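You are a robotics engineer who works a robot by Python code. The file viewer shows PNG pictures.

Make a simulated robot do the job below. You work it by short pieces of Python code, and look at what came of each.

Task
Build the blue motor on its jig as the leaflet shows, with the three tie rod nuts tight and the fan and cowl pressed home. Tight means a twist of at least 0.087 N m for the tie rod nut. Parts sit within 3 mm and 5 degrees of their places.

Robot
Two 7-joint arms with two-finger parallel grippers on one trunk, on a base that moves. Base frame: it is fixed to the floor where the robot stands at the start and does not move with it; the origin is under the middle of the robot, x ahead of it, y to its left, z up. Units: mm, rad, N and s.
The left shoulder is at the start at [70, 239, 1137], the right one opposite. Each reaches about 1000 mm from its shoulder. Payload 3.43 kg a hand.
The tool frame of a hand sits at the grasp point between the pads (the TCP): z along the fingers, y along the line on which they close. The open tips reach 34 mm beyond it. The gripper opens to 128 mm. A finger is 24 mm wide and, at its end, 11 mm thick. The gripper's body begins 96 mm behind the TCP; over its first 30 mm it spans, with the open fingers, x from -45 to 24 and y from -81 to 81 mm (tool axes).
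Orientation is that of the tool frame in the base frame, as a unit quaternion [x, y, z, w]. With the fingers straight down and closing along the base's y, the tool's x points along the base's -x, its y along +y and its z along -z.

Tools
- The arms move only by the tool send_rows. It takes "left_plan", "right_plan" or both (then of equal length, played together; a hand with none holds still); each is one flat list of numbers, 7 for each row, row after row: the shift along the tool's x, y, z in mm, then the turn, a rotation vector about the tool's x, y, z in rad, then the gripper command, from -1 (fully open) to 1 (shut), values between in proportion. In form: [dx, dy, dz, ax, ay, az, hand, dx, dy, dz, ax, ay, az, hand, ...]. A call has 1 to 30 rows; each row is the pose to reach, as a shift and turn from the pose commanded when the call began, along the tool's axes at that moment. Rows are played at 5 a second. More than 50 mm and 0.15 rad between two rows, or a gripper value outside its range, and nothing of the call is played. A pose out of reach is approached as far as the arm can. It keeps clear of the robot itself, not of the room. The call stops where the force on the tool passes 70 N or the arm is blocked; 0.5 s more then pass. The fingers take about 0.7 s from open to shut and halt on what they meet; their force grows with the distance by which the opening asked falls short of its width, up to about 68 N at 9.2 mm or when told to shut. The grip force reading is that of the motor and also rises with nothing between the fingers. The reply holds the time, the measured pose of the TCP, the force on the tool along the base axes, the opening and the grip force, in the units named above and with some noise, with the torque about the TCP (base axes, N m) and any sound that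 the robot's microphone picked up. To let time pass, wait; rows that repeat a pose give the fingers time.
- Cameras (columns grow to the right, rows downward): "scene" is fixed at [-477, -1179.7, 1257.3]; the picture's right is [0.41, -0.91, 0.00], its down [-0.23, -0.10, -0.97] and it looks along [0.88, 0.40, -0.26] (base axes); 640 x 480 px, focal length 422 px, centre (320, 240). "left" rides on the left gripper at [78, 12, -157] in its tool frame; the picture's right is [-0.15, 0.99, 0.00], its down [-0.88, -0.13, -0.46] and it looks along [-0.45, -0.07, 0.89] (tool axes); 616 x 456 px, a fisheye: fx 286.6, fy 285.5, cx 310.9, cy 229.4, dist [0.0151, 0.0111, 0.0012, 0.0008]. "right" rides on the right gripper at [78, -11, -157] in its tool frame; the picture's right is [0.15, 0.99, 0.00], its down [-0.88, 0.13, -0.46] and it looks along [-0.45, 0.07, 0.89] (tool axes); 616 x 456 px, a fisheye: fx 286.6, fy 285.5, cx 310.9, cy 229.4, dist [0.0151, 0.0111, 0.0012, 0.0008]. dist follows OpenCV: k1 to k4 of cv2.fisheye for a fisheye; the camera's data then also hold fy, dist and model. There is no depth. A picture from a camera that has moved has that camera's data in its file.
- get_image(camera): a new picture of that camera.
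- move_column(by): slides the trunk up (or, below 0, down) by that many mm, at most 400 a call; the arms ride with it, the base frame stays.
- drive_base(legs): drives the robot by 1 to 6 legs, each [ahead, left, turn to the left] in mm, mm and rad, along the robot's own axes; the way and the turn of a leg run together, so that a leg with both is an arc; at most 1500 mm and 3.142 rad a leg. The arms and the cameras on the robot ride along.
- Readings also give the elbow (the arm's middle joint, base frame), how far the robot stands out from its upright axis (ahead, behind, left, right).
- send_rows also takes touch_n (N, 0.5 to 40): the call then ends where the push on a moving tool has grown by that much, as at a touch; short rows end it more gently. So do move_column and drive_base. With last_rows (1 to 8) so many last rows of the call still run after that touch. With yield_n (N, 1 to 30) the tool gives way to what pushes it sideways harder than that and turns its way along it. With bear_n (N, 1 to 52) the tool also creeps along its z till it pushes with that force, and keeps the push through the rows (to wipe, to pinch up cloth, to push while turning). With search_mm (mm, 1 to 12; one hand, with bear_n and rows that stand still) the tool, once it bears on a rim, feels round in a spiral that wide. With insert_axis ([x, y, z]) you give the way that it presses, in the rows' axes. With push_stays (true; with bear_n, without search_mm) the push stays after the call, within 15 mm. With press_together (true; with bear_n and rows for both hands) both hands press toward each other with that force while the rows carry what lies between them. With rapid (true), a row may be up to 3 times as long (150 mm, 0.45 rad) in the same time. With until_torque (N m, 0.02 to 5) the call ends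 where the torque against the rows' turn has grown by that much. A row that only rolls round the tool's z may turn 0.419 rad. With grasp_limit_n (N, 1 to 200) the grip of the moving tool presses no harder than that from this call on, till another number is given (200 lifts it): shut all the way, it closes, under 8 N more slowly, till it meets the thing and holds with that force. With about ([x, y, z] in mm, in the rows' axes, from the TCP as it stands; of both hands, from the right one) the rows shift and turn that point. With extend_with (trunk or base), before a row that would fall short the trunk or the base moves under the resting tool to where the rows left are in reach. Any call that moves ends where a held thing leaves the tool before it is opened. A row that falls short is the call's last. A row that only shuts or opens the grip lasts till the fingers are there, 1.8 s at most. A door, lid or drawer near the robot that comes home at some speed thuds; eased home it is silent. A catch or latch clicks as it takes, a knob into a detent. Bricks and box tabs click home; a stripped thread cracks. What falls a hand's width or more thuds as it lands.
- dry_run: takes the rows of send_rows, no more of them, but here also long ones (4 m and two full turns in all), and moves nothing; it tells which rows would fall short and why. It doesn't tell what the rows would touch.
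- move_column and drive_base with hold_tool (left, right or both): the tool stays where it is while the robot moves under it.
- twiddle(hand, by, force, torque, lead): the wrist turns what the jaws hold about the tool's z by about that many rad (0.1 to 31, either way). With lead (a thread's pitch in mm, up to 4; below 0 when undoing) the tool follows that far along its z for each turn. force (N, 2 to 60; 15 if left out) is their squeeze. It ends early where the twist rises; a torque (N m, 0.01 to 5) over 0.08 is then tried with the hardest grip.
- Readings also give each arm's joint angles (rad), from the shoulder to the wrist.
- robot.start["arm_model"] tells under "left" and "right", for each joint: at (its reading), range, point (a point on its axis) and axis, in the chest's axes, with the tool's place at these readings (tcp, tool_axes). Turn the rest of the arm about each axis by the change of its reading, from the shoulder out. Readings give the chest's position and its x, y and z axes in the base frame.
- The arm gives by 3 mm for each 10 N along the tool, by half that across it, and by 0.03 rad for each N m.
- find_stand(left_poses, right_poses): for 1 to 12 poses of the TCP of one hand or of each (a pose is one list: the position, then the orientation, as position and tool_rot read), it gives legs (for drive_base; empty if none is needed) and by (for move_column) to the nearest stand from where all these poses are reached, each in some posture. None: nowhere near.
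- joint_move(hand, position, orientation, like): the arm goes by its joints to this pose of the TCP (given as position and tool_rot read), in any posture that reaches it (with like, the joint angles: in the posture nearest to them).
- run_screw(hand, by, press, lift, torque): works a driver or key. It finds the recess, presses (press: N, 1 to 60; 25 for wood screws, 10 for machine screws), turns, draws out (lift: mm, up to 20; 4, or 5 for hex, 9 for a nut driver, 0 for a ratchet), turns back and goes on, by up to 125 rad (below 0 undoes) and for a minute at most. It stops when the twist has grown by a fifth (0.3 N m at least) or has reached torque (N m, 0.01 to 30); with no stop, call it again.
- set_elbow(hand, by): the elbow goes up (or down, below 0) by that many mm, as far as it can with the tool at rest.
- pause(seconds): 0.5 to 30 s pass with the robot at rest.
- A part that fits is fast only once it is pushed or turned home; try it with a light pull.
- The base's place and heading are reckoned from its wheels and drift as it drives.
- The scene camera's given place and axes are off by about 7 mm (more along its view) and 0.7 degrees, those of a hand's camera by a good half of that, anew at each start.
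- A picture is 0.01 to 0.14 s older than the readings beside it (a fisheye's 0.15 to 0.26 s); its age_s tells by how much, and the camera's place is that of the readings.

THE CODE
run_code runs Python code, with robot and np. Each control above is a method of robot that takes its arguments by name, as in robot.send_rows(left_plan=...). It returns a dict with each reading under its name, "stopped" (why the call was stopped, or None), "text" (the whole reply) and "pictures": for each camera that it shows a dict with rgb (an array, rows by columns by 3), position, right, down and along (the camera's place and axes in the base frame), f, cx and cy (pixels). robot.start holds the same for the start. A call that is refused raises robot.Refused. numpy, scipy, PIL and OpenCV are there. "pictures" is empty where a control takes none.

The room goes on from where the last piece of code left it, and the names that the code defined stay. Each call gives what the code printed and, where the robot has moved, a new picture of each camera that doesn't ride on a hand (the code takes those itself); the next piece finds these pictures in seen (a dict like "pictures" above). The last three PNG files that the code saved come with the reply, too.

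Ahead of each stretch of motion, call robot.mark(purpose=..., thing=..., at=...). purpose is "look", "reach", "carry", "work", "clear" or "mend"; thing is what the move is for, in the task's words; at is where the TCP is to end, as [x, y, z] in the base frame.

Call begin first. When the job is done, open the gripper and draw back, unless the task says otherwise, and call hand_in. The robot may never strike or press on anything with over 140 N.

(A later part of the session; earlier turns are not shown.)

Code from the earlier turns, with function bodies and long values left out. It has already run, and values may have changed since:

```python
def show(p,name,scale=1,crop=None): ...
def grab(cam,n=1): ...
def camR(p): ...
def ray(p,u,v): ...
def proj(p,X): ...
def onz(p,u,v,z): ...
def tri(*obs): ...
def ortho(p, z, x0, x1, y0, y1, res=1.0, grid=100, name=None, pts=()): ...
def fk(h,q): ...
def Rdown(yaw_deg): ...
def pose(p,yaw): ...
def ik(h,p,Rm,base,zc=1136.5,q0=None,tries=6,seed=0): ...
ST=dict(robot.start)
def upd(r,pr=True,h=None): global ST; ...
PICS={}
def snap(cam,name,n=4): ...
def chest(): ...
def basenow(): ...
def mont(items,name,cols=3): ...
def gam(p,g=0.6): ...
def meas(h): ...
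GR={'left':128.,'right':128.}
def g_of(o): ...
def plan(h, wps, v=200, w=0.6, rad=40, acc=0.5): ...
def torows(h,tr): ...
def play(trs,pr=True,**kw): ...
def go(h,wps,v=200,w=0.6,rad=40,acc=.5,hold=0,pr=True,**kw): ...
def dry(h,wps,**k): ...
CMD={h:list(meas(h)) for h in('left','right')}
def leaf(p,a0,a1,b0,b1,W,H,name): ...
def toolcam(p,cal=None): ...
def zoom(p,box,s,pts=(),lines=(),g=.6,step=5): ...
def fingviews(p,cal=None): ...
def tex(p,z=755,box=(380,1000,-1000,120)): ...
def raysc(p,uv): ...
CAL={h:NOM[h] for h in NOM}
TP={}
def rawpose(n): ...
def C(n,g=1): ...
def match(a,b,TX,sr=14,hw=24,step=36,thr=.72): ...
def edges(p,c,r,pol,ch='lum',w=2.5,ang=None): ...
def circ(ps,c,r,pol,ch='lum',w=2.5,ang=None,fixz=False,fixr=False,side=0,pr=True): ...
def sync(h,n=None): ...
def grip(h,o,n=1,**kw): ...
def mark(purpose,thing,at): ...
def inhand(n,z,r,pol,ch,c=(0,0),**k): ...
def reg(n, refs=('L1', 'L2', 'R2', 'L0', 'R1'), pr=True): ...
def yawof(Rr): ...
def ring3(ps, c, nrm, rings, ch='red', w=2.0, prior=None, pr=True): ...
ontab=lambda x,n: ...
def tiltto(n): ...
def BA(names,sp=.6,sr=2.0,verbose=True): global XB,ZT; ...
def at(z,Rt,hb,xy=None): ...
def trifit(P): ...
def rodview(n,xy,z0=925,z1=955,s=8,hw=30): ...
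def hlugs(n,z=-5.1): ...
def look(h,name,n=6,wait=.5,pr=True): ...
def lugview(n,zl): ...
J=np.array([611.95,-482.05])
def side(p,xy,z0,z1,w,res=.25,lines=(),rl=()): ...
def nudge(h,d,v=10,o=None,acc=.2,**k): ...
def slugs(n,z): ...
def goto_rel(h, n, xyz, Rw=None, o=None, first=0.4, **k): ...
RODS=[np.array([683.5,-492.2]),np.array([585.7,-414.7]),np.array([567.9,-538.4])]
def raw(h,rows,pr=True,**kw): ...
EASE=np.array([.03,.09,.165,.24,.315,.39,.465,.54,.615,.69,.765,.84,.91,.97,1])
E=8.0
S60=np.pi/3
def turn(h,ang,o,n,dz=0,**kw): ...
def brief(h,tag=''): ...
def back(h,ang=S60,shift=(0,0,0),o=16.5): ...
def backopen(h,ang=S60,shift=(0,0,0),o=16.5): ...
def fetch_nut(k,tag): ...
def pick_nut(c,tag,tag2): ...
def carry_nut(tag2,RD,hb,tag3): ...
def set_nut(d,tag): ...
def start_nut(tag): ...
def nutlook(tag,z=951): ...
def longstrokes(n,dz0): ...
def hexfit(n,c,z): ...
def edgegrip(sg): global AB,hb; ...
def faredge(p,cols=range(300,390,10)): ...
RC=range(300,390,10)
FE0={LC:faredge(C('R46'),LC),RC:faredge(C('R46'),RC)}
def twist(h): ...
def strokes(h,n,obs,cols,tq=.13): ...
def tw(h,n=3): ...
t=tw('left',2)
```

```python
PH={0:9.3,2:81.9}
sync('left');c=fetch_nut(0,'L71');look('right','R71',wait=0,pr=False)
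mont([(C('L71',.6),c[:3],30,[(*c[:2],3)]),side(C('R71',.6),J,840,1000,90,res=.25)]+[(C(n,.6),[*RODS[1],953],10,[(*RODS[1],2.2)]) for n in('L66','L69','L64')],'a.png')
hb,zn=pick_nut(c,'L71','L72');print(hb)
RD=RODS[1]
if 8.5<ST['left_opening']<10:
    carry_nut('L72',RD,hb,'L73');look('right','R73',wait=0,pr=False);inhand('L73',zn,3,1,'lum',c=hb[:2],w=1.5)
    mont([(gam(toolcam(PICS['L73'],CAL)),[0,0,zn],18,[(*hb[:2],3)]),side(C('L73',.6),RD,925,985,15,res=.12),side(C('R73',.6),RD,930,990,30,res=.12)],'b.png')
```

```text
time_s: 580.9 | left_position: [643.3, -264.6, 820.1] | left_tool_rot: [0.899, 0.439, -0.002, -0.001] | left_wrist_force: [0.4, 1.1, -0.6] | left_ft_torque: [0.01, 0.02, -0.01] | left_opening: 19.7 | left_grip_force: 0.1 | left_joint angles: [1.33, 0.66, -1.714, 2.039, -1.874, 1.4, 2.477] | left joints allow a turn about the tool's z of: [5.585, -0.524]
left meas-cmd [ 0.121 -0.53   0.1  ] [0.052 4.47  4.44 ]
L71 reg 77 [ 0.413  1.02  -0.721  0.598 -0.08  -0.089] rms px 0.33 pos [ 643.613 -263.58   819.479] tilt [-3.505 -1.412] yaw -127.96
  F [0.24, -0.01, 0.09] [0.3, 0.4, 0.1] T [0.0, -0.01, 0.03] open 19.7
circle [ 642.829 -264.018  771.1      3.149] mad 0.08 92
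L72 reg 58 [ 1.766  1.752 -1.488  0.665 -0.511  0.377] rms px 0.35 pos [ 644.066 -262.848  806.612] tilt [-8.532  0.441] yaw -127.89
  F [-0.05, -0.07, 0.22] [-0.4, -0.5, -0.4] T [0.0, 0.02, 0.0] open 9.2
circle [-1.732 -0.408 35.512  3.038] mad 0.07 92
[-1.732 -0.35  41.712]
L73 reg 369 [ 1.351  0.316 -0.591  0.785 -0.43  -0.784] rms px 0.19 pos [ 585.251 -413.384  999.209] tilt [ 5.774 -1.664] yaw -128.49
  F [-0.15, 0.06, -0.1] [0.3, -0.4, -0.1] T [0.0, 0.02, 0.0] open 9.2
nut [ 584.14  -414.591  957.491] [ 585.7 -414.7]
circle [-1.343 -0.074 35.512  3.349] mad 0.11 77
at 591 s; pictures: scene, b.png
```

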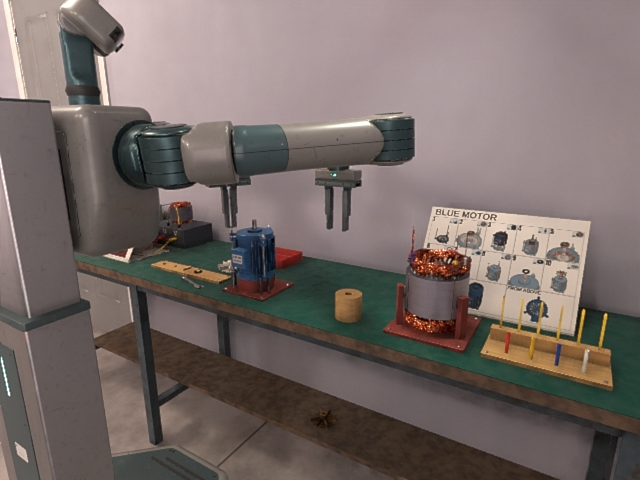

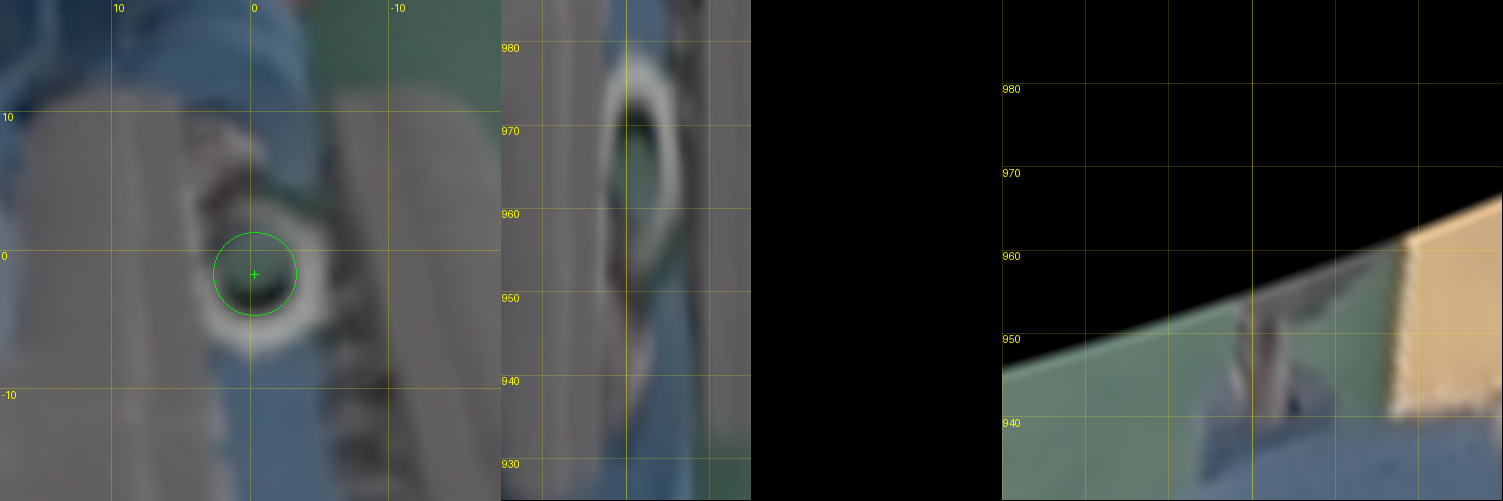

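View /workdir/runs/start0/a.png

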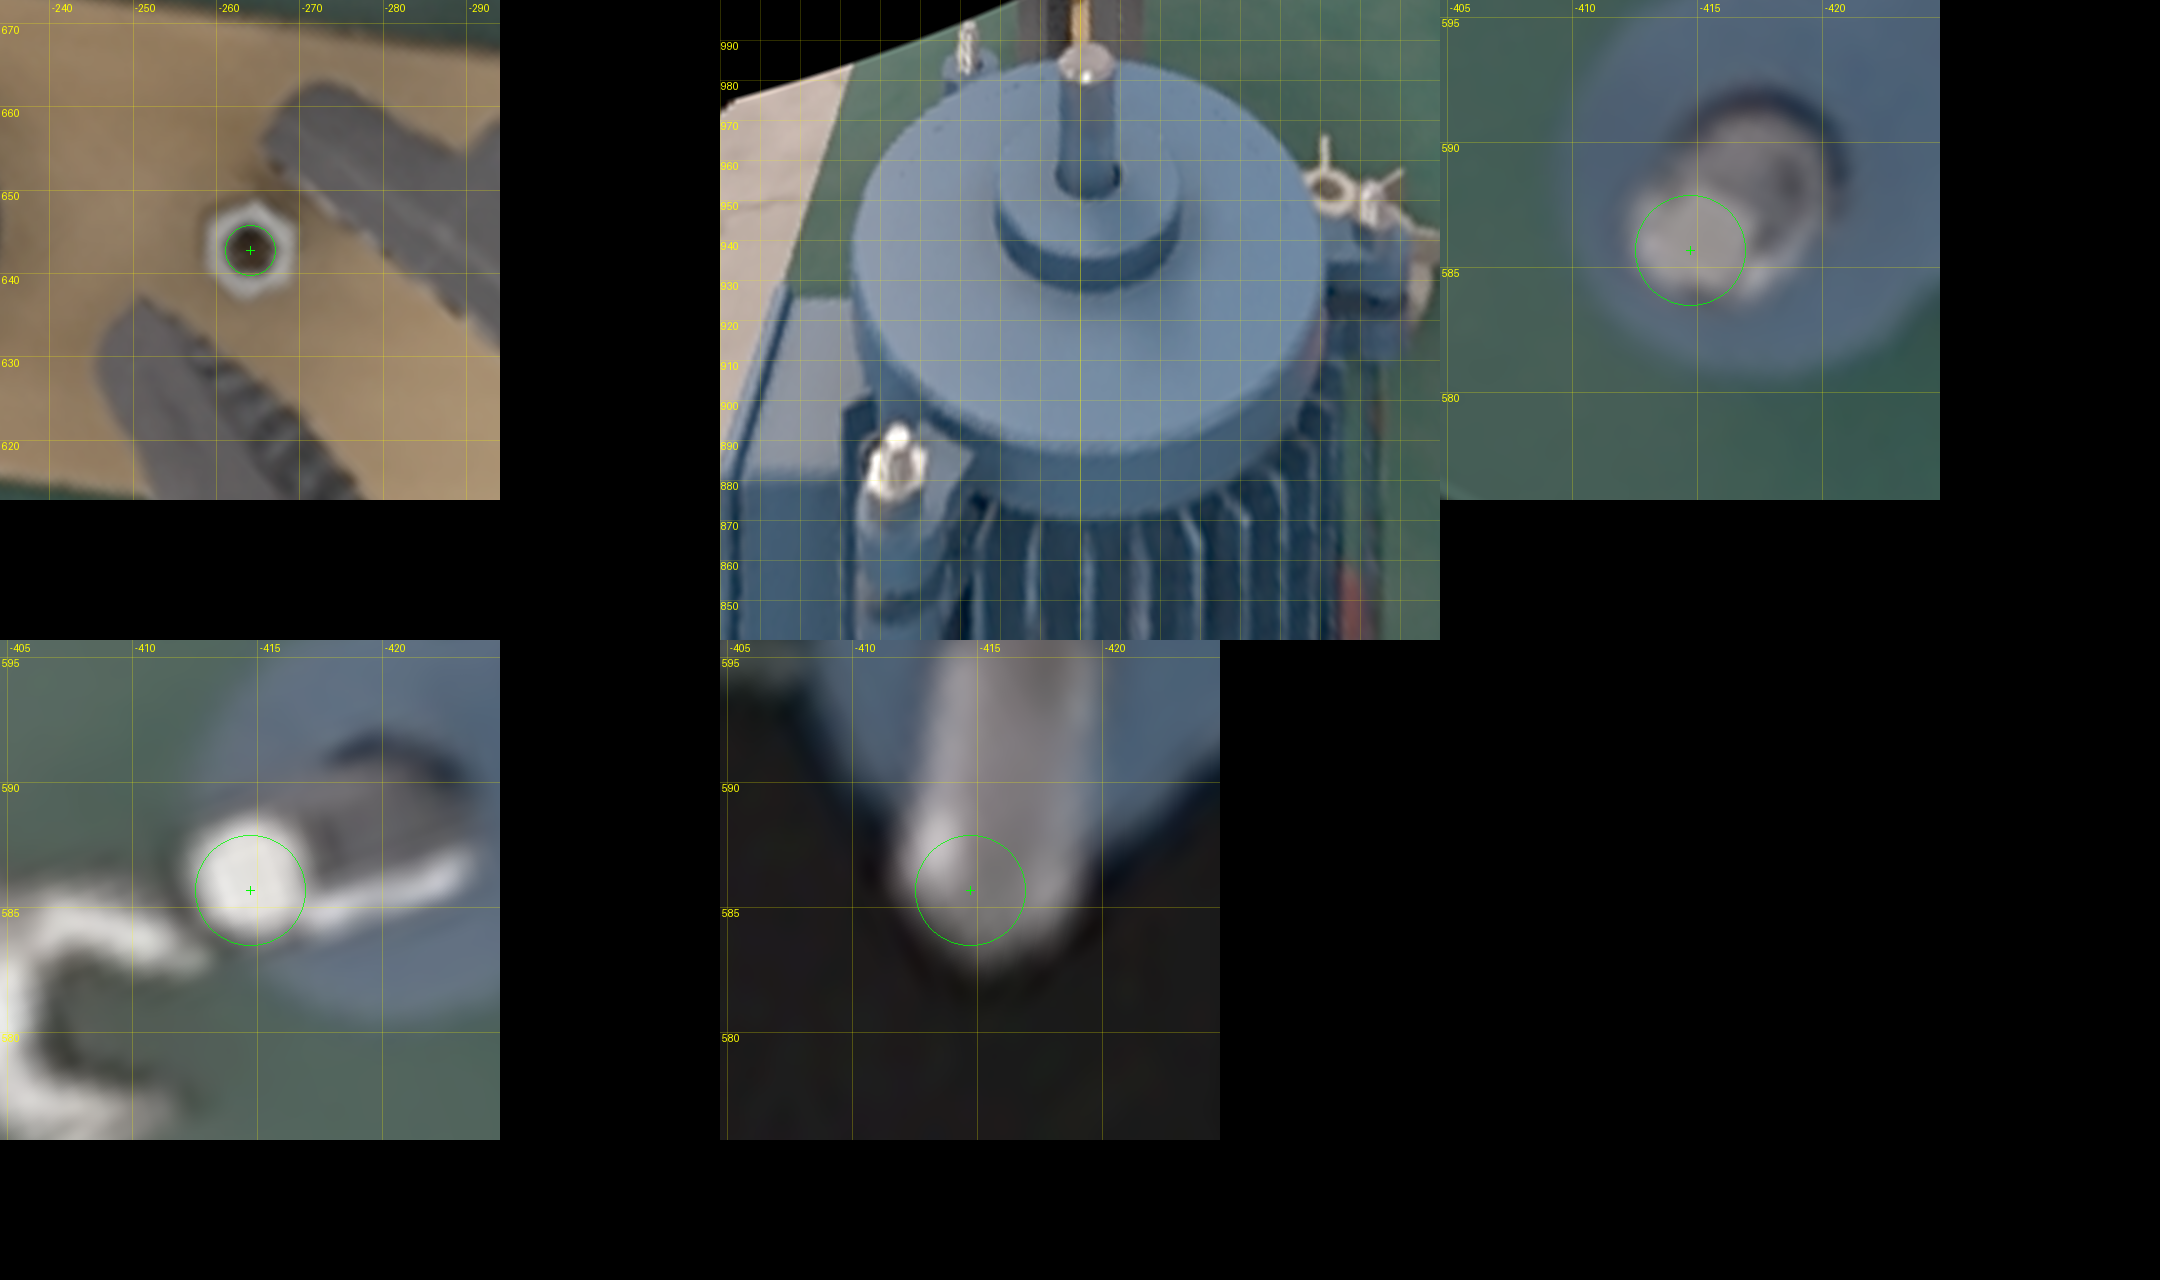

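```python
RD=RODS[1]=np.array([586.0,-414.9]);set_nut([1.5,-.3],'L74')
```

```text
time_s: 594.0 | left_position: [586.1, -415.2, 988.4] | left_tool_rot: [0.9, 0.436, 0.003, 0.002] | left_wrist_force: [2.5, -1.3, 0.6] | left_ft_torque: [-0.03, -0.07, -0.01] | left_opening: 9.1 | left_grip_force: 26.6 | left_joint angles: [1.611, 0.302, -1.578, 2.054, -1.546, 1.559, 2.801] | left joints allow a turn about the tool's z of: [5.76, -0.175] | stopped in row 10 (left hand): the force on the tool changed by as much as was asked; the commanded pose now lies on the row's line, as far along as the tool got
left meas-cmd [-2.446 -1.344  4.688] [-0.977 -7.144 -1.829]
STOPPED stopped in row 10 (left hand): the force on the tool changed by as much as was asked; the commanded pose now lies on the row's line, as far along as the tool got
L74 reg 347 [ 0.585  0.744 -0.678  0.283  0.48  -1.916] rms px 0.20 pos [ 586.685 -414.456  987.722] tilt [ 6.879 -1.734] yaw -128.47
  F [2.72, -0.83, -0.05] [2.7, -1.6, 0.0] T [-0.02, -0.06, -0.02] open 9.1
nut [ 585.621 -415.666  946.004] [ 586.  -414.9]
circle [-1.823 -0.221 35.512  3.364] mad 0.10 82
at 595 s; pictures: scene, b.png
```

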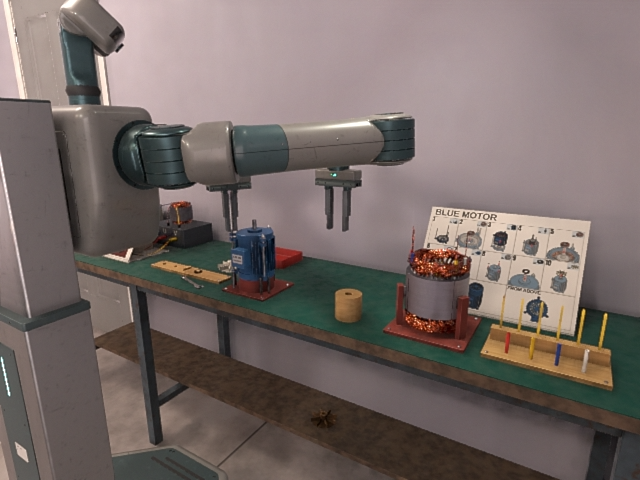

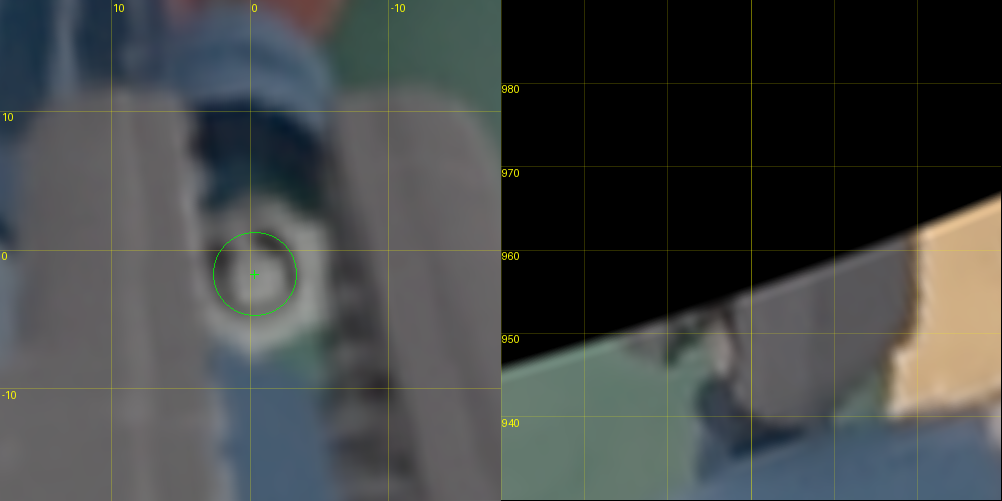

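```python
start_nut('L75');print(TP['L75'][0]+TP['L75'][1].apply([-.97,-.4,36]),hexfit('L75',RD,951.3))
```

```text
start t 599.2 [585.2, -414.8, 986.5] yaw -68.2 F [2.8, -2.2, 2.3] T [-0.09, -0.08, -0.02] o 9.2 26.6  
back t 603.4 [585.5, -415.5, 987.4] yaw -128.2 F [-0.3, 0.2, -1.1] T [0.03, -0.04, 0.01] o 17.5 0.0  
L75 reg 339 [ 0.918  1.062  0.01   0.447 -0.037 -2.231] rms px 0.20 pos [ 586.618 -414.338  987.51 ] tilt [2.169 0.491] yaw -128.50
  F [0.22, -0.04, -0.13] [0.6, 0.7, 0.3] T [-0.01, 0.01, -0.01] open 17.5
[ 585.779 -414.831  951.508] [ 585.608 -415.449   48.992]
at 604 s; pictures: scene, b.png
```

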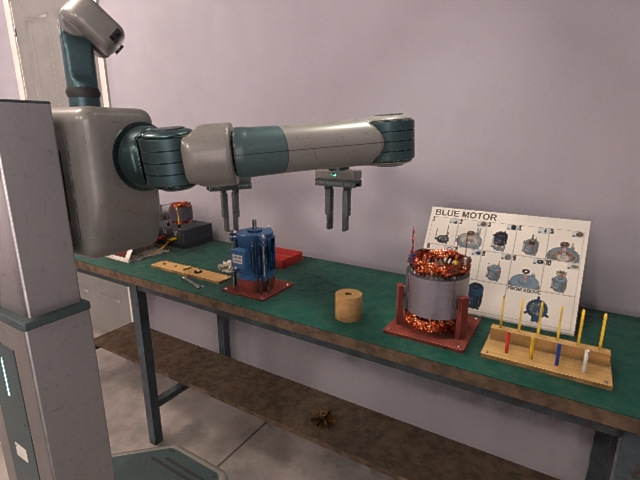

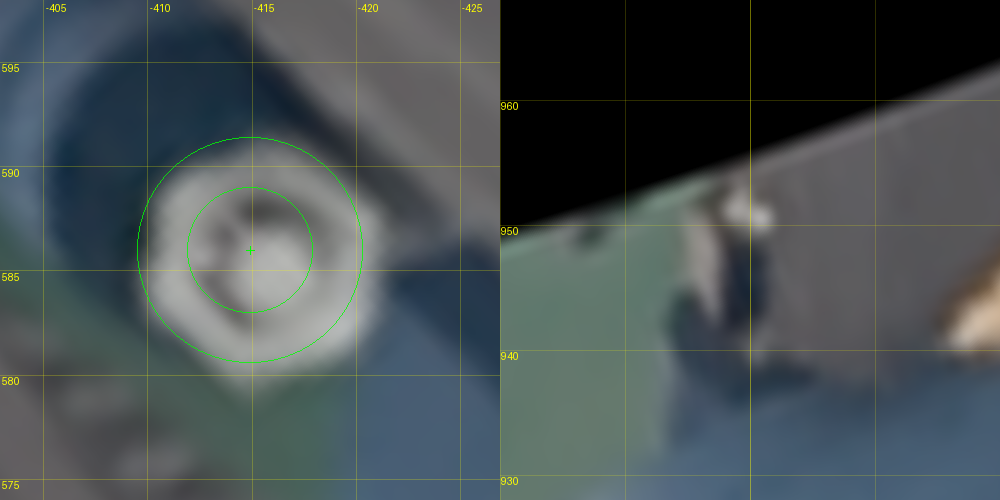

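```python
RD=RODS[1]=np.array([585.7,-415.2])
ok=longstrokes(2,1.0);print(ok)
if ok:
    raw('left',[[0,0,0,0,0,0,17]]+[[0,0,0,0,0,-a,17] for a in 5.236*EASE]+[[0,0,0,0,0,-5.236,0]],pr=False);brief('left','grip')
    raw('left',[[0,0,0,0,0,a,0] for a in np.pi/2*np.array([.1,.3,.55,.8,1])],pr=False,until_torque=.16);brief('left','turn')
    raw('left',[[0,0,0,0,0,0,16.5]],pr=False)
    edgegrip(1);nudge('left',CMD['left'][1].apply([-E,0,-.8]),v=20,pr=False)
    nutlook('L76',949.3);print(hexfit('L76',RD,949.3),'grip point',TP['L76'][0]+TP['L76'][1].apply(hb+[0,0,36]))
```

```text
grip t 605.4 [586.1, -414.4, 985.5] yaw -128.4 F [2.1, -1.5, 0.7] T [-0.01, -0.02, -0.01] o 9.5 20.0  
turn t 609.0 [586.0, -414.7, 985.1] yaw -68.6 F [1.2, 1.6, -0.5] T [0.04, -0.05, 0.01] o 9.5 20.1  
grip t 613.7 [584.5, -415.3, 985.7] yaw -128.3 F [-0.3, -1.0, 0.4] T [-0.11, -0.02, 0.0] o 9.4 18.9  
turn t 617.2 [583.8, -415.7, 985.8] yaw -68.4 F [-2.1, -0.4, 0.1] T [-0.03, 0.07, 0.03] o 9.3 18.3  
True
grip t 622.0 [586.7, -414.8, 986.0] yaw -128.3 F [-0.7, -1.7, -0.3] T [-0.06, 0.01, 0.02] o 9.4 40.4  
turn t 623.6 [586.4, -414.8, 985.7] yaw 141.3 F [0.2, -1.9, -0.3] T [-0.05, -0.03, -0.01] o 9.4 40.1  
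L76 reg 353 [ 0.952 -1.244  0.114 -0.058 -1.762 -0.451] rms px 0.20 pos [ 579.552 -410.644  986.114] tilt [ 8.472 -3.023] yaw 141.77
  F [-0.17, 0.15, -0.23] [-0.2, -0.1, -0.3] T [0.0, 0.05, 0.04] open 17.1
[ 585.056 -415.043   21.169] grip point [ 585.596 -414.828  950.176]
at 627 s; pictures: scene, b.png
```

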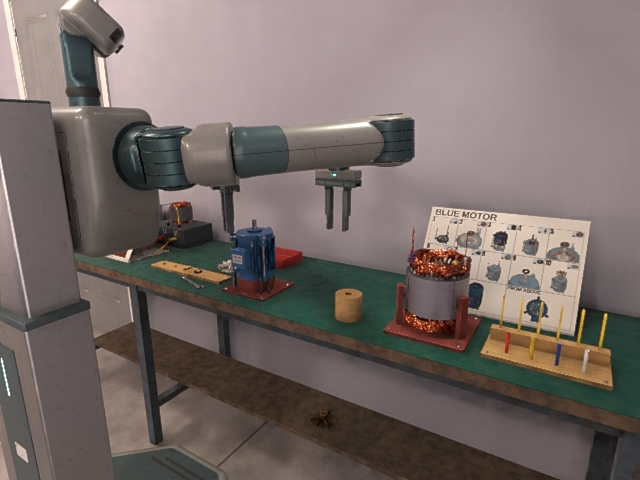

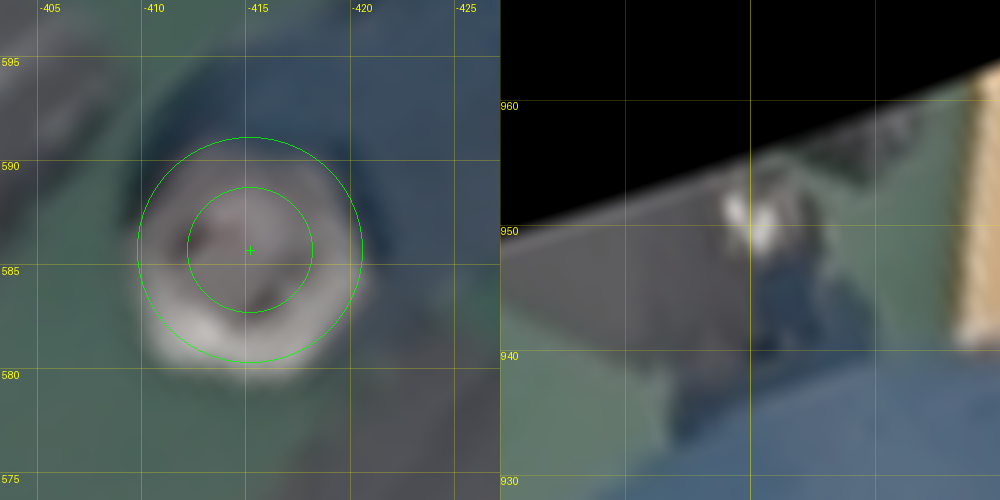

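```python
import inspect
print(ST.keys())
print(meas('left'), CMD['left'], GR)
```

```text
dict_keys(['stopped', 'text', 'time_s', 'left_position', 'left_tool_rot', 'left_wrist_force', 'left_ft_torque', 'left_opening', 'left_grip_force', 'left_joint angles', 'left_elbow', 'right_position', 'right_tool_rot', 'right_wrist_force', 'right_ft_torque', 'right_opening', 'right_grip_force', 'right_joint angles', 'right_elbow', 'trunk travel left (down, up)', 'robot x, y, heading', 'stands out', 'chest position', 'chest axes', 'pictures', 'arm_model', "left joints allow a turn about the tool's z of", "right joints allow a turn about the tool's z of", 'left_mean force', 'right_mean force', 'heard', 'stopped in row 15 (left hand)', 'stopped in row 7 (left hand)', 'the left tool went since the first touch', 'stopped in row 17 (left hand)', 'stopped in row 25 (right hand)', 'stopped in row 10 (left hand)', 'stopped in row 18 (right hand)', 'stopped in row 6 (left hand)', 'stopped in row 4 (left hand)', 'stopped in row 11 (left hand)'])
(array([ 578.6, -409.4,  986. ]), Rotation.from_matrix(array([[ 0.786, -0.618,  0.007],
                            [-0.618, -0.786, -0.005],
                            [ 0.008, -0.001, -1.   ]]))) [array([ 578.913, -409.853,  987.7  ]), Rotation.from_matrix(array([[ 0.786, -0.618,  0.   ],
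                            [-0.618, -0.786,  0.   ],
                            [-0.   ,  0.   , -1.   ]]))] {'left': 16.5, 'right': 40.0}
at 627 s; pictures: none, as the robot has not moved
```

```python
mark('work','tie rod nut',CMD['left'][0]+[-.3,-.2,-4.1])
nudge('left',[-.3,-.2,-4.1],v=14,pr=False);brief('left','down')
grip('left',0,pr=False);brief('left','grip')
if 7.5<ST['left_opening']<11.8:
    r=turn('left',S60,0,7,until_torque=.13);brief('left','turn twist %.3f'%twist('left'))
    if not r['stopped']: r=strokes('left',6,'R76',RC)
```

```text
down t 627.3 [578.5, -411.6, 984.2] yaw 141.8 F [0.0, 0.0, 0.6] T [-0.01, -0.02, -0.01] o 17.1 0.1  
grip t 628.0 [578.8, -411.4, 983.7] yaw 141.8 F [1.7, 0.9, 1.5] T [0.06, -0.07, 0.03] o 9.2 22.8  
turn twist -0.004 t 629.9 [586.8, -407.1, 983.0] yaw 81.7 F [1.8, 0.4, 0.1] T [0.03, -0.05, 0.01] o 9.2 22.7  
0 [0.5, -0.3, 2.1] 9.1 edge -0.31 twist -0.004 t 634.8 [587.4, -408.3, 983.7] yaw 81.7 F [1.8, -0.1, 2.7] T [0.0, -0.03, 0.01] o 9.1 33.9  
1 [1.9, 1.0, 2.3] 9.0 edge +0.02 twist 0.006 t 639.7 [586.8, -406.8, 983.5] yaw 81.4 F [3.1, 0.4, 2.5] T [-0.03, -0.05, 0.03] o 9.0 37.6  
2 [-0.3, 0.0, 0.0] 9.1 edge -0.31 twist -0.011 t 644.8 [585.7, -407.2, 982.4] yaw 81.5 F [2.6, -0.2, 0.9] T [0.06, -0.03, 0.01] o 9.1 33.3  
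3 [1.5, 2.1, 0.2] 9.1 edge -0.36 twist 0.015 t 650.0 [586.0, -406.5, 983.9] yaw 81.7 F [1.9, -0.1, -0.2] T [0.06, -0.01, 0.03] o 9.1 32.1  
4 [-0.7, 1.0, -0.1] 9.2 edge -0.42 twist -0.004 t 654.8 [585.6, -406.8, 982.7] yaw 81.6 F [0.0, 4.3, -0.3] T [0.22, -0.05, -0.01] o 9.1 32.7  
5 [-0.8, -0.1, 0.1] 9.1 edge +0.04 twist -0.016 t 659.9 [586.4, -406.9, 983.4] yaw 81.6 F [-0.6, -0.5, -0.1] T [-0.07, 0.01, -0.02] o 9.1 33.2
at 660 s; pictures: scene
```

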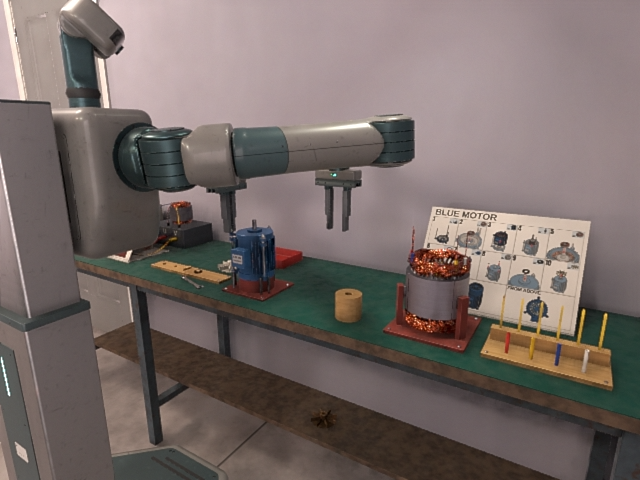

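```python
look('left','L77',wait=0);look('right','R77',n=8,wait=0,pr=False)
mont([(C('L77',.6),[*RD,948],14,[(*RD,3),(*RD,5.4)]),side(C('R77',.6),RD,928,968,20,res=.08)],'b.png')
```

```text
L77 reg 61 [ 0.277  1.198  0.114  1.013 -1.439  7.589] rms px 0.45 pos [ 586.677 -405.702  983.514] tilt [2.49  0.142] yaw 81.98
  F [0.48, 0.3, 0.18] [-0.6, -0.5, -0.1] T [-0.07, 0.01, -0.02] open 9.1
at 660 s; pictures: b.png
```

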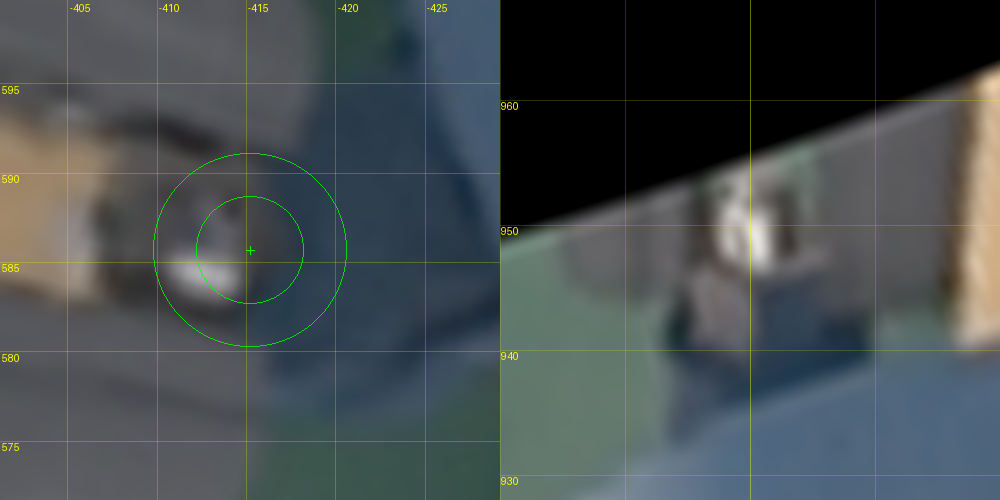

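```python
r=strokes('left',9,'R76',RC)
```

```text
0 [1.1, 1.3, 0.1] 9.1 edge -0.38 twist 0.010 t 664.8 [586.7, -407.8, 982.4] yaw 81.5 F [-1.2, 0.4, 0.6] T [0.0, -0.04, 0.0] o 9.0 35.2  
1 [1.4, 2.2, 0.1] 9.1 edge -0.40 twist 0.022 t 669.7 [586.4, -406.7, 982.7] yaw 81.6 F [-1.3, 1.4, 0.3] T [-0.01, 0.02, 0.01] o 9.0 37.4  
2 [-2.4, 1.4, -0.4] 9.1 edge -0.38 twist -0.012 t 674.9 [586.9, -407.7, 981.6] yaw 81.8 F [0.3, 0.4, 0.5] T [0.04, 0.13, -0.01] o 9.0 33.7  
3 [0.4, -2.8, 0.4] 9.0 edge -0.36 twist 0.006 t 680.4 [586.0, -407.7, 982.7] yaw 81.7 F [0.1, -2.2, 0.4] T [-0.04, -0.06, 0.01] o 9.1 33.5  
4 [-0.7, 1.3, -0.4] 9.1 edge -0.69 twist 0.030 t 685.6 [586.4, -406.8, 982.6] yaw 81.6 F [1.5, 1.7, 0.3] T [0.13, 0.01, 0.04] o 9.0 35.0  
5 [-0.4, 1.3, -0.3] 9.1 edge +0.04 twist 0.035 t 690.4 [587.3, -408.6, 982.8] yaw 81.3 F [-0.8, -0.6, 0.5] T [-0.03, 0.05, 0.03] o 9.1 32.8  
6 [0.3, -1.1, -0.2] 9.1 edge -0.33 twist -0.132 t 695.1 [584.4, -408.1, 982.5] yaw 101.4 F [1.1, 2.2, -0.5] T [0.02, 0.01, -0.12] o 9.0 34.8 stopped in row 6 (left hand): the torque grew by the amount asked; the commanded pose is now the measured one
at 695 s; pictures: scene
```

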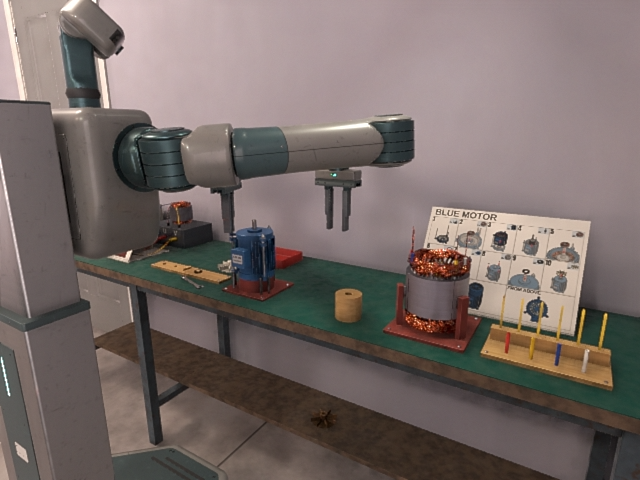

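```python
grip('left',0,n=2,pr=False,grasp_limit_n=200);brief('left','grip twist %.3f'%twist('left'))
r=turn('left',.42,0,15,until_torque=.18);brief('left','twist %.3f'%twist('left'));print(r['text'])
```

```text
grip twist 0.019 t 695.6 [584.5, -408.2, 982.5] yaw 101.4 F [-1.5, 1.9, 0.0] T [0.06, -0.03, 0.01] o 8.9 67.8  
twist -0.105 t 698.6 [586.3, -407.8, 983.8] yaw 90.0 F [-1.8, 1.7, 0.6] T [-0.01, 0.16, -0.12] o 8.7 68.3 stopped in row 9 (left hand): the torque grew by the amount asked; the commanded pose is now the measured one 
time_s: 698.6
left_position: [586.3, -407.8, 983.8]
left_tool_rot: [-0.707, 0.707, 0.002, 0.003]
left_wrist_force: [-1.8, 1.7, 0.6]
left_ft_torque: [-0.01, 0.16, -0.12]
left_opening: 8.7
left_grip_force: 68.3
left_joint angles: [1.555, 0.312, -1.511, 2.059, -1.562, 1.632, 0.325]
left_elbow: [655.5, -80.2, 1199.9]
right_position: [650.0, -743.9, 1007.9]
right_tool_rot: [0.068, 0.998, 0.001, -0.003]
right_wrist_force: [0.1, 0.0, 0.4]
right_ft_torque: [0.02, 0.0, 0.01]
right_opening: 40.0
right_grip_force: 0.1
right_joint angles: [1.702, 0.942, -1.648, 1.866, -1.487, 1.578, -2.238]
right_elbow: [382.3, -952.7, 1239.5]
left joints allow a turn about the tool's z of: [3.316, -2.618]
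trunk travel left (down, up): [-688.0, 252.0]
robot x, y, heading: [118.1, -342.2, -0.151]
stands out: [635.0, 299.0, 402.0, 644.0]
chest position: [128.7, -344.2, 1208.9]
chest axes: [[0.9888, -0.1489, -0.004], [0.1489, 0.9888, 0.0011], [0.0038, -0.0017, 1.0]]
stopped in row 9 (left hand): the torque grew by the amount asked; the commanded pose is now the measured one
at 699 s; pictures: scene
```

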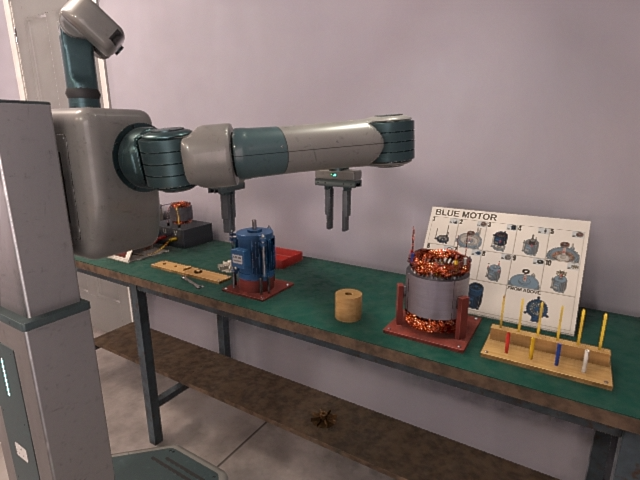

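```python
RD=RODS[2];edgegrip(-1);Rw=Rdown(81.9);tg=at(987,Rw,hb,RD);print(tg)
mark('reach','tie rod nut',tg)
grip('left',16.5,pr=False)
p=CMD['left'][0]
go('left',[(p+[0,0,20],None,None),([556,-478,1004],Rdown(86),None),(tg+[0,0,15],Rw,None),(tg,Rw,None)],v=110,rad=[9,60,6],acc=.5)
look('left','L78',wait=1.5);look('right','R78',n=8,wait=0,pr=False)
print(hexfit('L78',RD,946.5))
g=TP['L78'][0]+TP['L78'][1].apply(hb+[0,0,37]);print('grip pt',g, g[:2]-RD)
mont([(C('L78',.6),[*RD,946.5],14,[(*RD,3),(*RD,5.4)]),side(C('R78',.6),RD,928,968,20,res=.08)],'b.png')
```

```text
[ 566.09  -547.631  987.   ]
time_s: 701.9 | left_position: [566.0, -548.2, 988.2] | left_tool_rot: [-0.656, 0.755, 0.0, -0.003] | left_wrist_force: [-0.8, 0.2, 0.2] | left_ft_torque: [-0.05, 0.0, 0.02] | left_opening: 16.7 | left_grip_force: 0.0 | left_joint angles: [1.562, -0.014, -1.515, 1.758, -1.571, 1.621, 0.209] | left joints allow a turn about the tool's z of: [3.142, -2.793]
left meas-cmd [-0.09  -0.569  1.2  ] [-3.932  4.531  1.275]
L78 reg 282 [-0.78  -1.252 -1.128 -0.862  2.865 -1.681] rms px 0.26 pos [ 565.22  -549.352  987.172] tilt [-6.785 -4.555] yaw 81.96
  F [0.0, 0.21, -0.05] [0.1, 0.4, -0.1] T [0.01, 0.03, -0.01] open 16.7
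[ 567.538 -537.676   21.989]
grip pt [ 566.57  -540.688  950.122] [-1.13  -1.888]
at 703 s; pictures: scene, b.png
```

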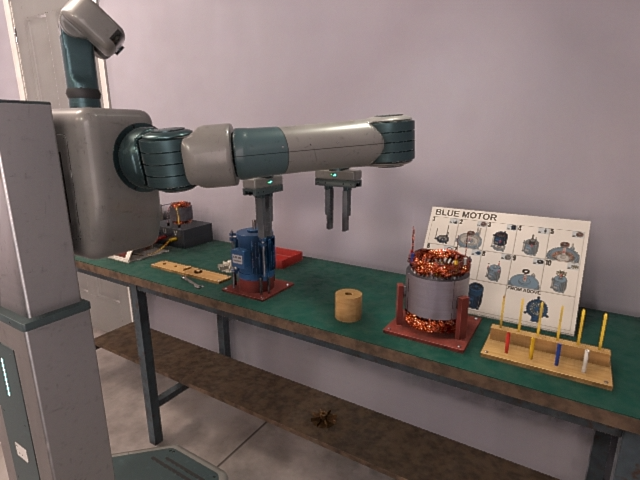

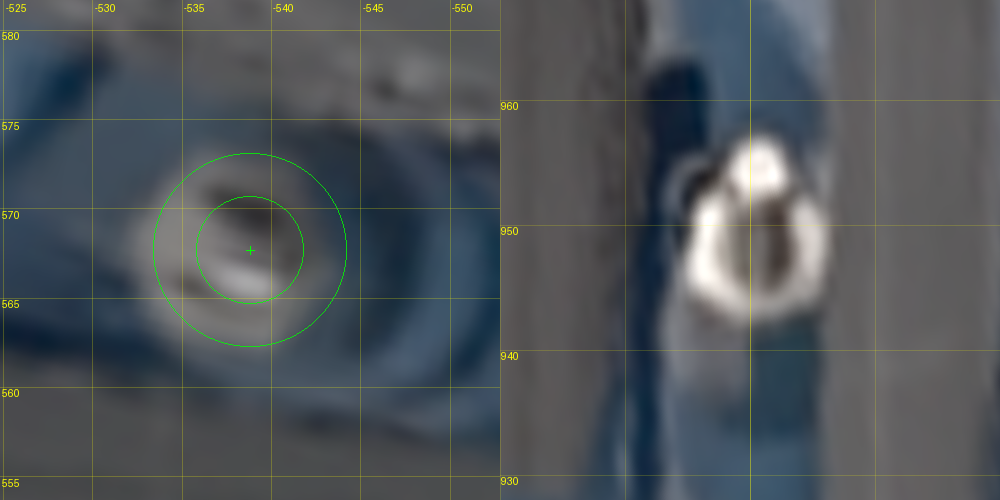

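```python
mark('work','tie rod nut',CMD['left'][0]+[.9,1.9,-4.7])
nudge('left',[.9,1.9,-4.7],v=14,pr=False);brief('left','down')
grip('left',0,pr=False,grasp_limit_n=200);brief('left','grip')
if 7.5<ST['left_opening']<11.8:
    r=turn('left',S60,0,21,until_torque=.18);brief('left','turn twist %.3f'%twist('left'))
    p=C('R78');p['rgb']=grab('right',4)['rgb'];print(faredge(p,RC)-FE0[RC])
```

```text
down t 704.5 [566.4, -544.5, 981.9] yaw 82.1 F [0.7, -0.1, -0.5] T [-0.04, -0.01, -0.03] o 16.7 0.0  
grip t 705.0 [566.7, -545.7, 982.0] yaw 82.1 F [1.4, -0.2, 0.4] T [0.07, 0.05, 0.02] o 8.6 68.3  
turn twist -0.191 t 706.0 [566.3, -545.7, 982.0] yaw 79.7 F [0.8, -2.3, -0.1] T [-0.04, -0.05, -0.2] o 8.6 68.0 stopped in row 3 (left hand): the torque grew by the amount asked; the commanded pose is now the measured one 
-0.40000000000009095
at 706 s; pictures: scene
```

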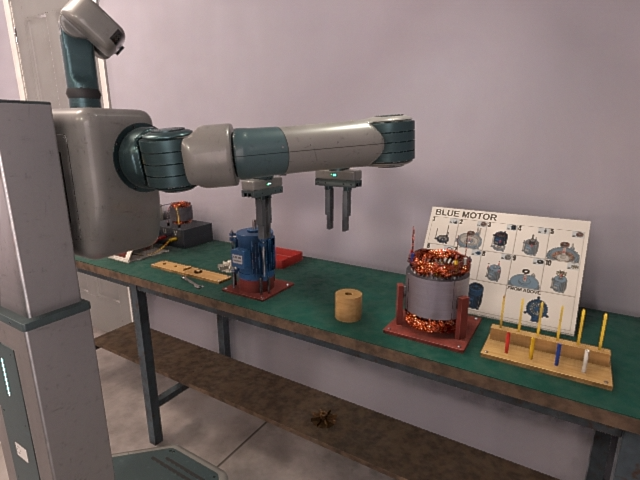

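```python
RD=RODS[0];edgegrip(1);Rw=Rdown(9.3);tg=at(987,Rw,hb,RD);print(tg)
mark('reach','tie rod nut',tg)
grip('left',16.5,pr=False)
p=CMD['left'][0]
go('left',[(p+[0,0,20],None,None),([645,-545,1005],Rdown(45),None),(tg+[0,0,15],Rw,None),(tg,Rw,None)],v=110,rad=[9,60,6],acc=.5)
look('left','L79',wait=1.5);look('right','R79',n=8,wait=0,pr=False)
print(hexfit('L79',RD,946.5))
g=TP['L79'][0]+TP['L79'][1].apply(hb+[0,0,37]);print('grip pt',g, g[:2]-RD)
mont([(C('L79',.6),[*RD,946.5],14,[(*RD,3),(*RD,5.4)]),side(C('R79',.6),RD,928,968,20,res=.08)],'b.png')
```

```text
[ 690.181 -491.419  987.   ]
time_s: 709.9 | left_position: [690.4, -490.9, 987.5] | left_tool_rot: [-0.086, 0.996, -0.001, 0.0] | left_wrist_force: [0.2, 0.4, 0.5] | left_ft_torque: [0.01, -0.01, -0.03] | left_opening: 16.8 | left_grip_force: 0.1 | left_joint angles: [1.562, 0.141, -1.504, 1.576, -1.581, 1.632, -1.388] | left joints allow a turn about the tool's z of: [1.571, -4.363]
left meas-cmd [0.219 0.519 0.5  ] [-1.994 -0.162  9.948]
L79 reg 738 [-1.142  0.052  0.372  0.509  1.604 -0.144] rms px 0.19 pos [ 689.258 -490.648  987.872] tilt [-1.546  0.47 ] yaw 9.92
  F [-0.15, 0.07, -0.11] [-0.5, 0.4, -0.5] T [0.01, 0.04, -0.03] open 16.8
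[ 683.882 -492.702    9.008]
grip pt [ 682.336 -492.186  950.882] [-0.964  0.714]
at 711 s; pictures: scene, b.png
```

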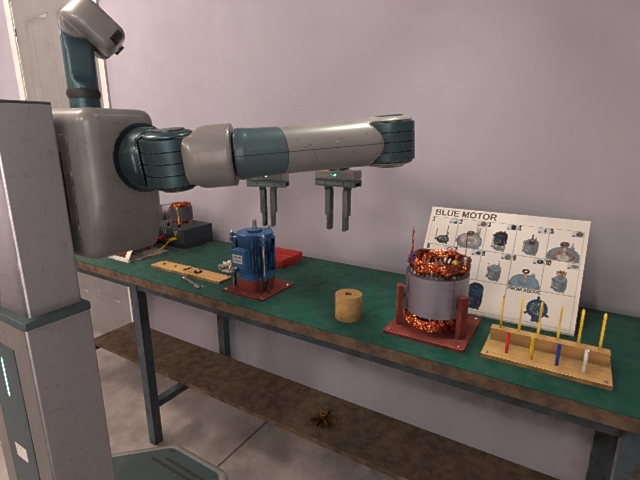

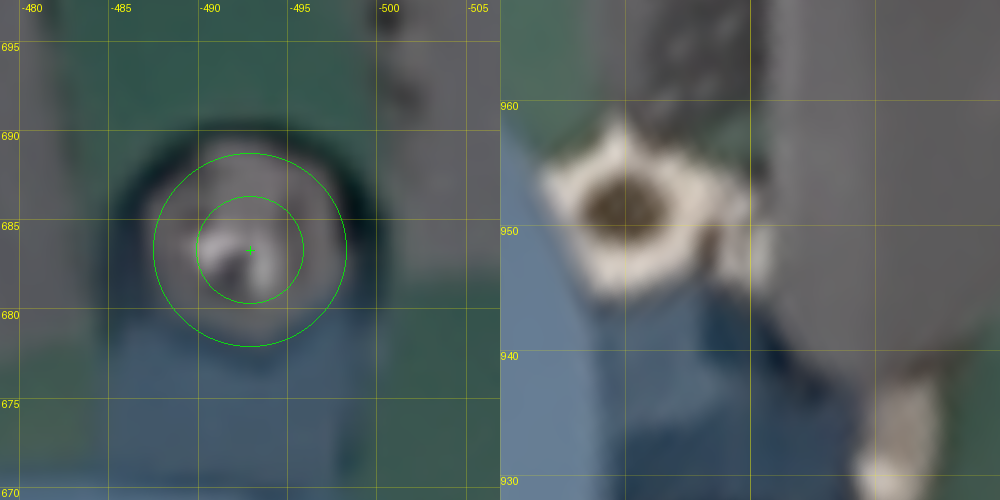

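```python
mark('work','tie rod nut',CMD['left'][0]+[1.2,-.6,-5.2])
nudge('left',[1.2,-.6,-5.2],v=14,pr=False);brief('left','down')
grip('left',0,pr=False);brief('left','grip')
if 7.5<ST['left_opening']<11.8:
    r=turn('left',.8,0,26,until_torque=.18);brief('left','turn twist %.3f'%twist('left'))
    p=C('R79');p['rgb']=grab('right',4)['rgb'];print(faredge(p,RC)-FE0[RC])
snap('left','L80',6);reg('L80');snap('right','R80',6);reg('R80',pr=False)
show(gam(PICS['L80'],.7),'a.png',1.6);show(gam(PICS['R80'],.7),'b.png',1.6)
```

```text
down t 712.2 [691.0, -489.9, 982.0] yaw 10.0 F [0.8, -0.5, -0.8] T [0.01, 0.01, 0.01] o 16.8 0.1  
grip t 712.7 [692.0, -490.3, 981.3] yaw 10.1 F [2.2, -1.5, 2.2] T [-0.12, -0.01, 0.03] o 9.0 68.0  
turn twist -0.109 t 713.5 [692.0, -490.3, 981.3] yaw 9.5 F [0.8, -1.0, -0.7] T [-0.03, 0.03, -0.1] o 9.0 67.6 stopped in row 2 (left hand): the torque grew by the amount asked; the commanded pose is now the measured one 
-0.31111111111101764
L80 reg 408 [ -1.445  -0.766   0.3     0.218   0.254 -12.789] rms px 0.21 pos [ 690.555 -491.066  981.6  ] tilt [-1.914  0.434] yaw 8.84
at 714 s; pictures: scene, a.png, b.png
```

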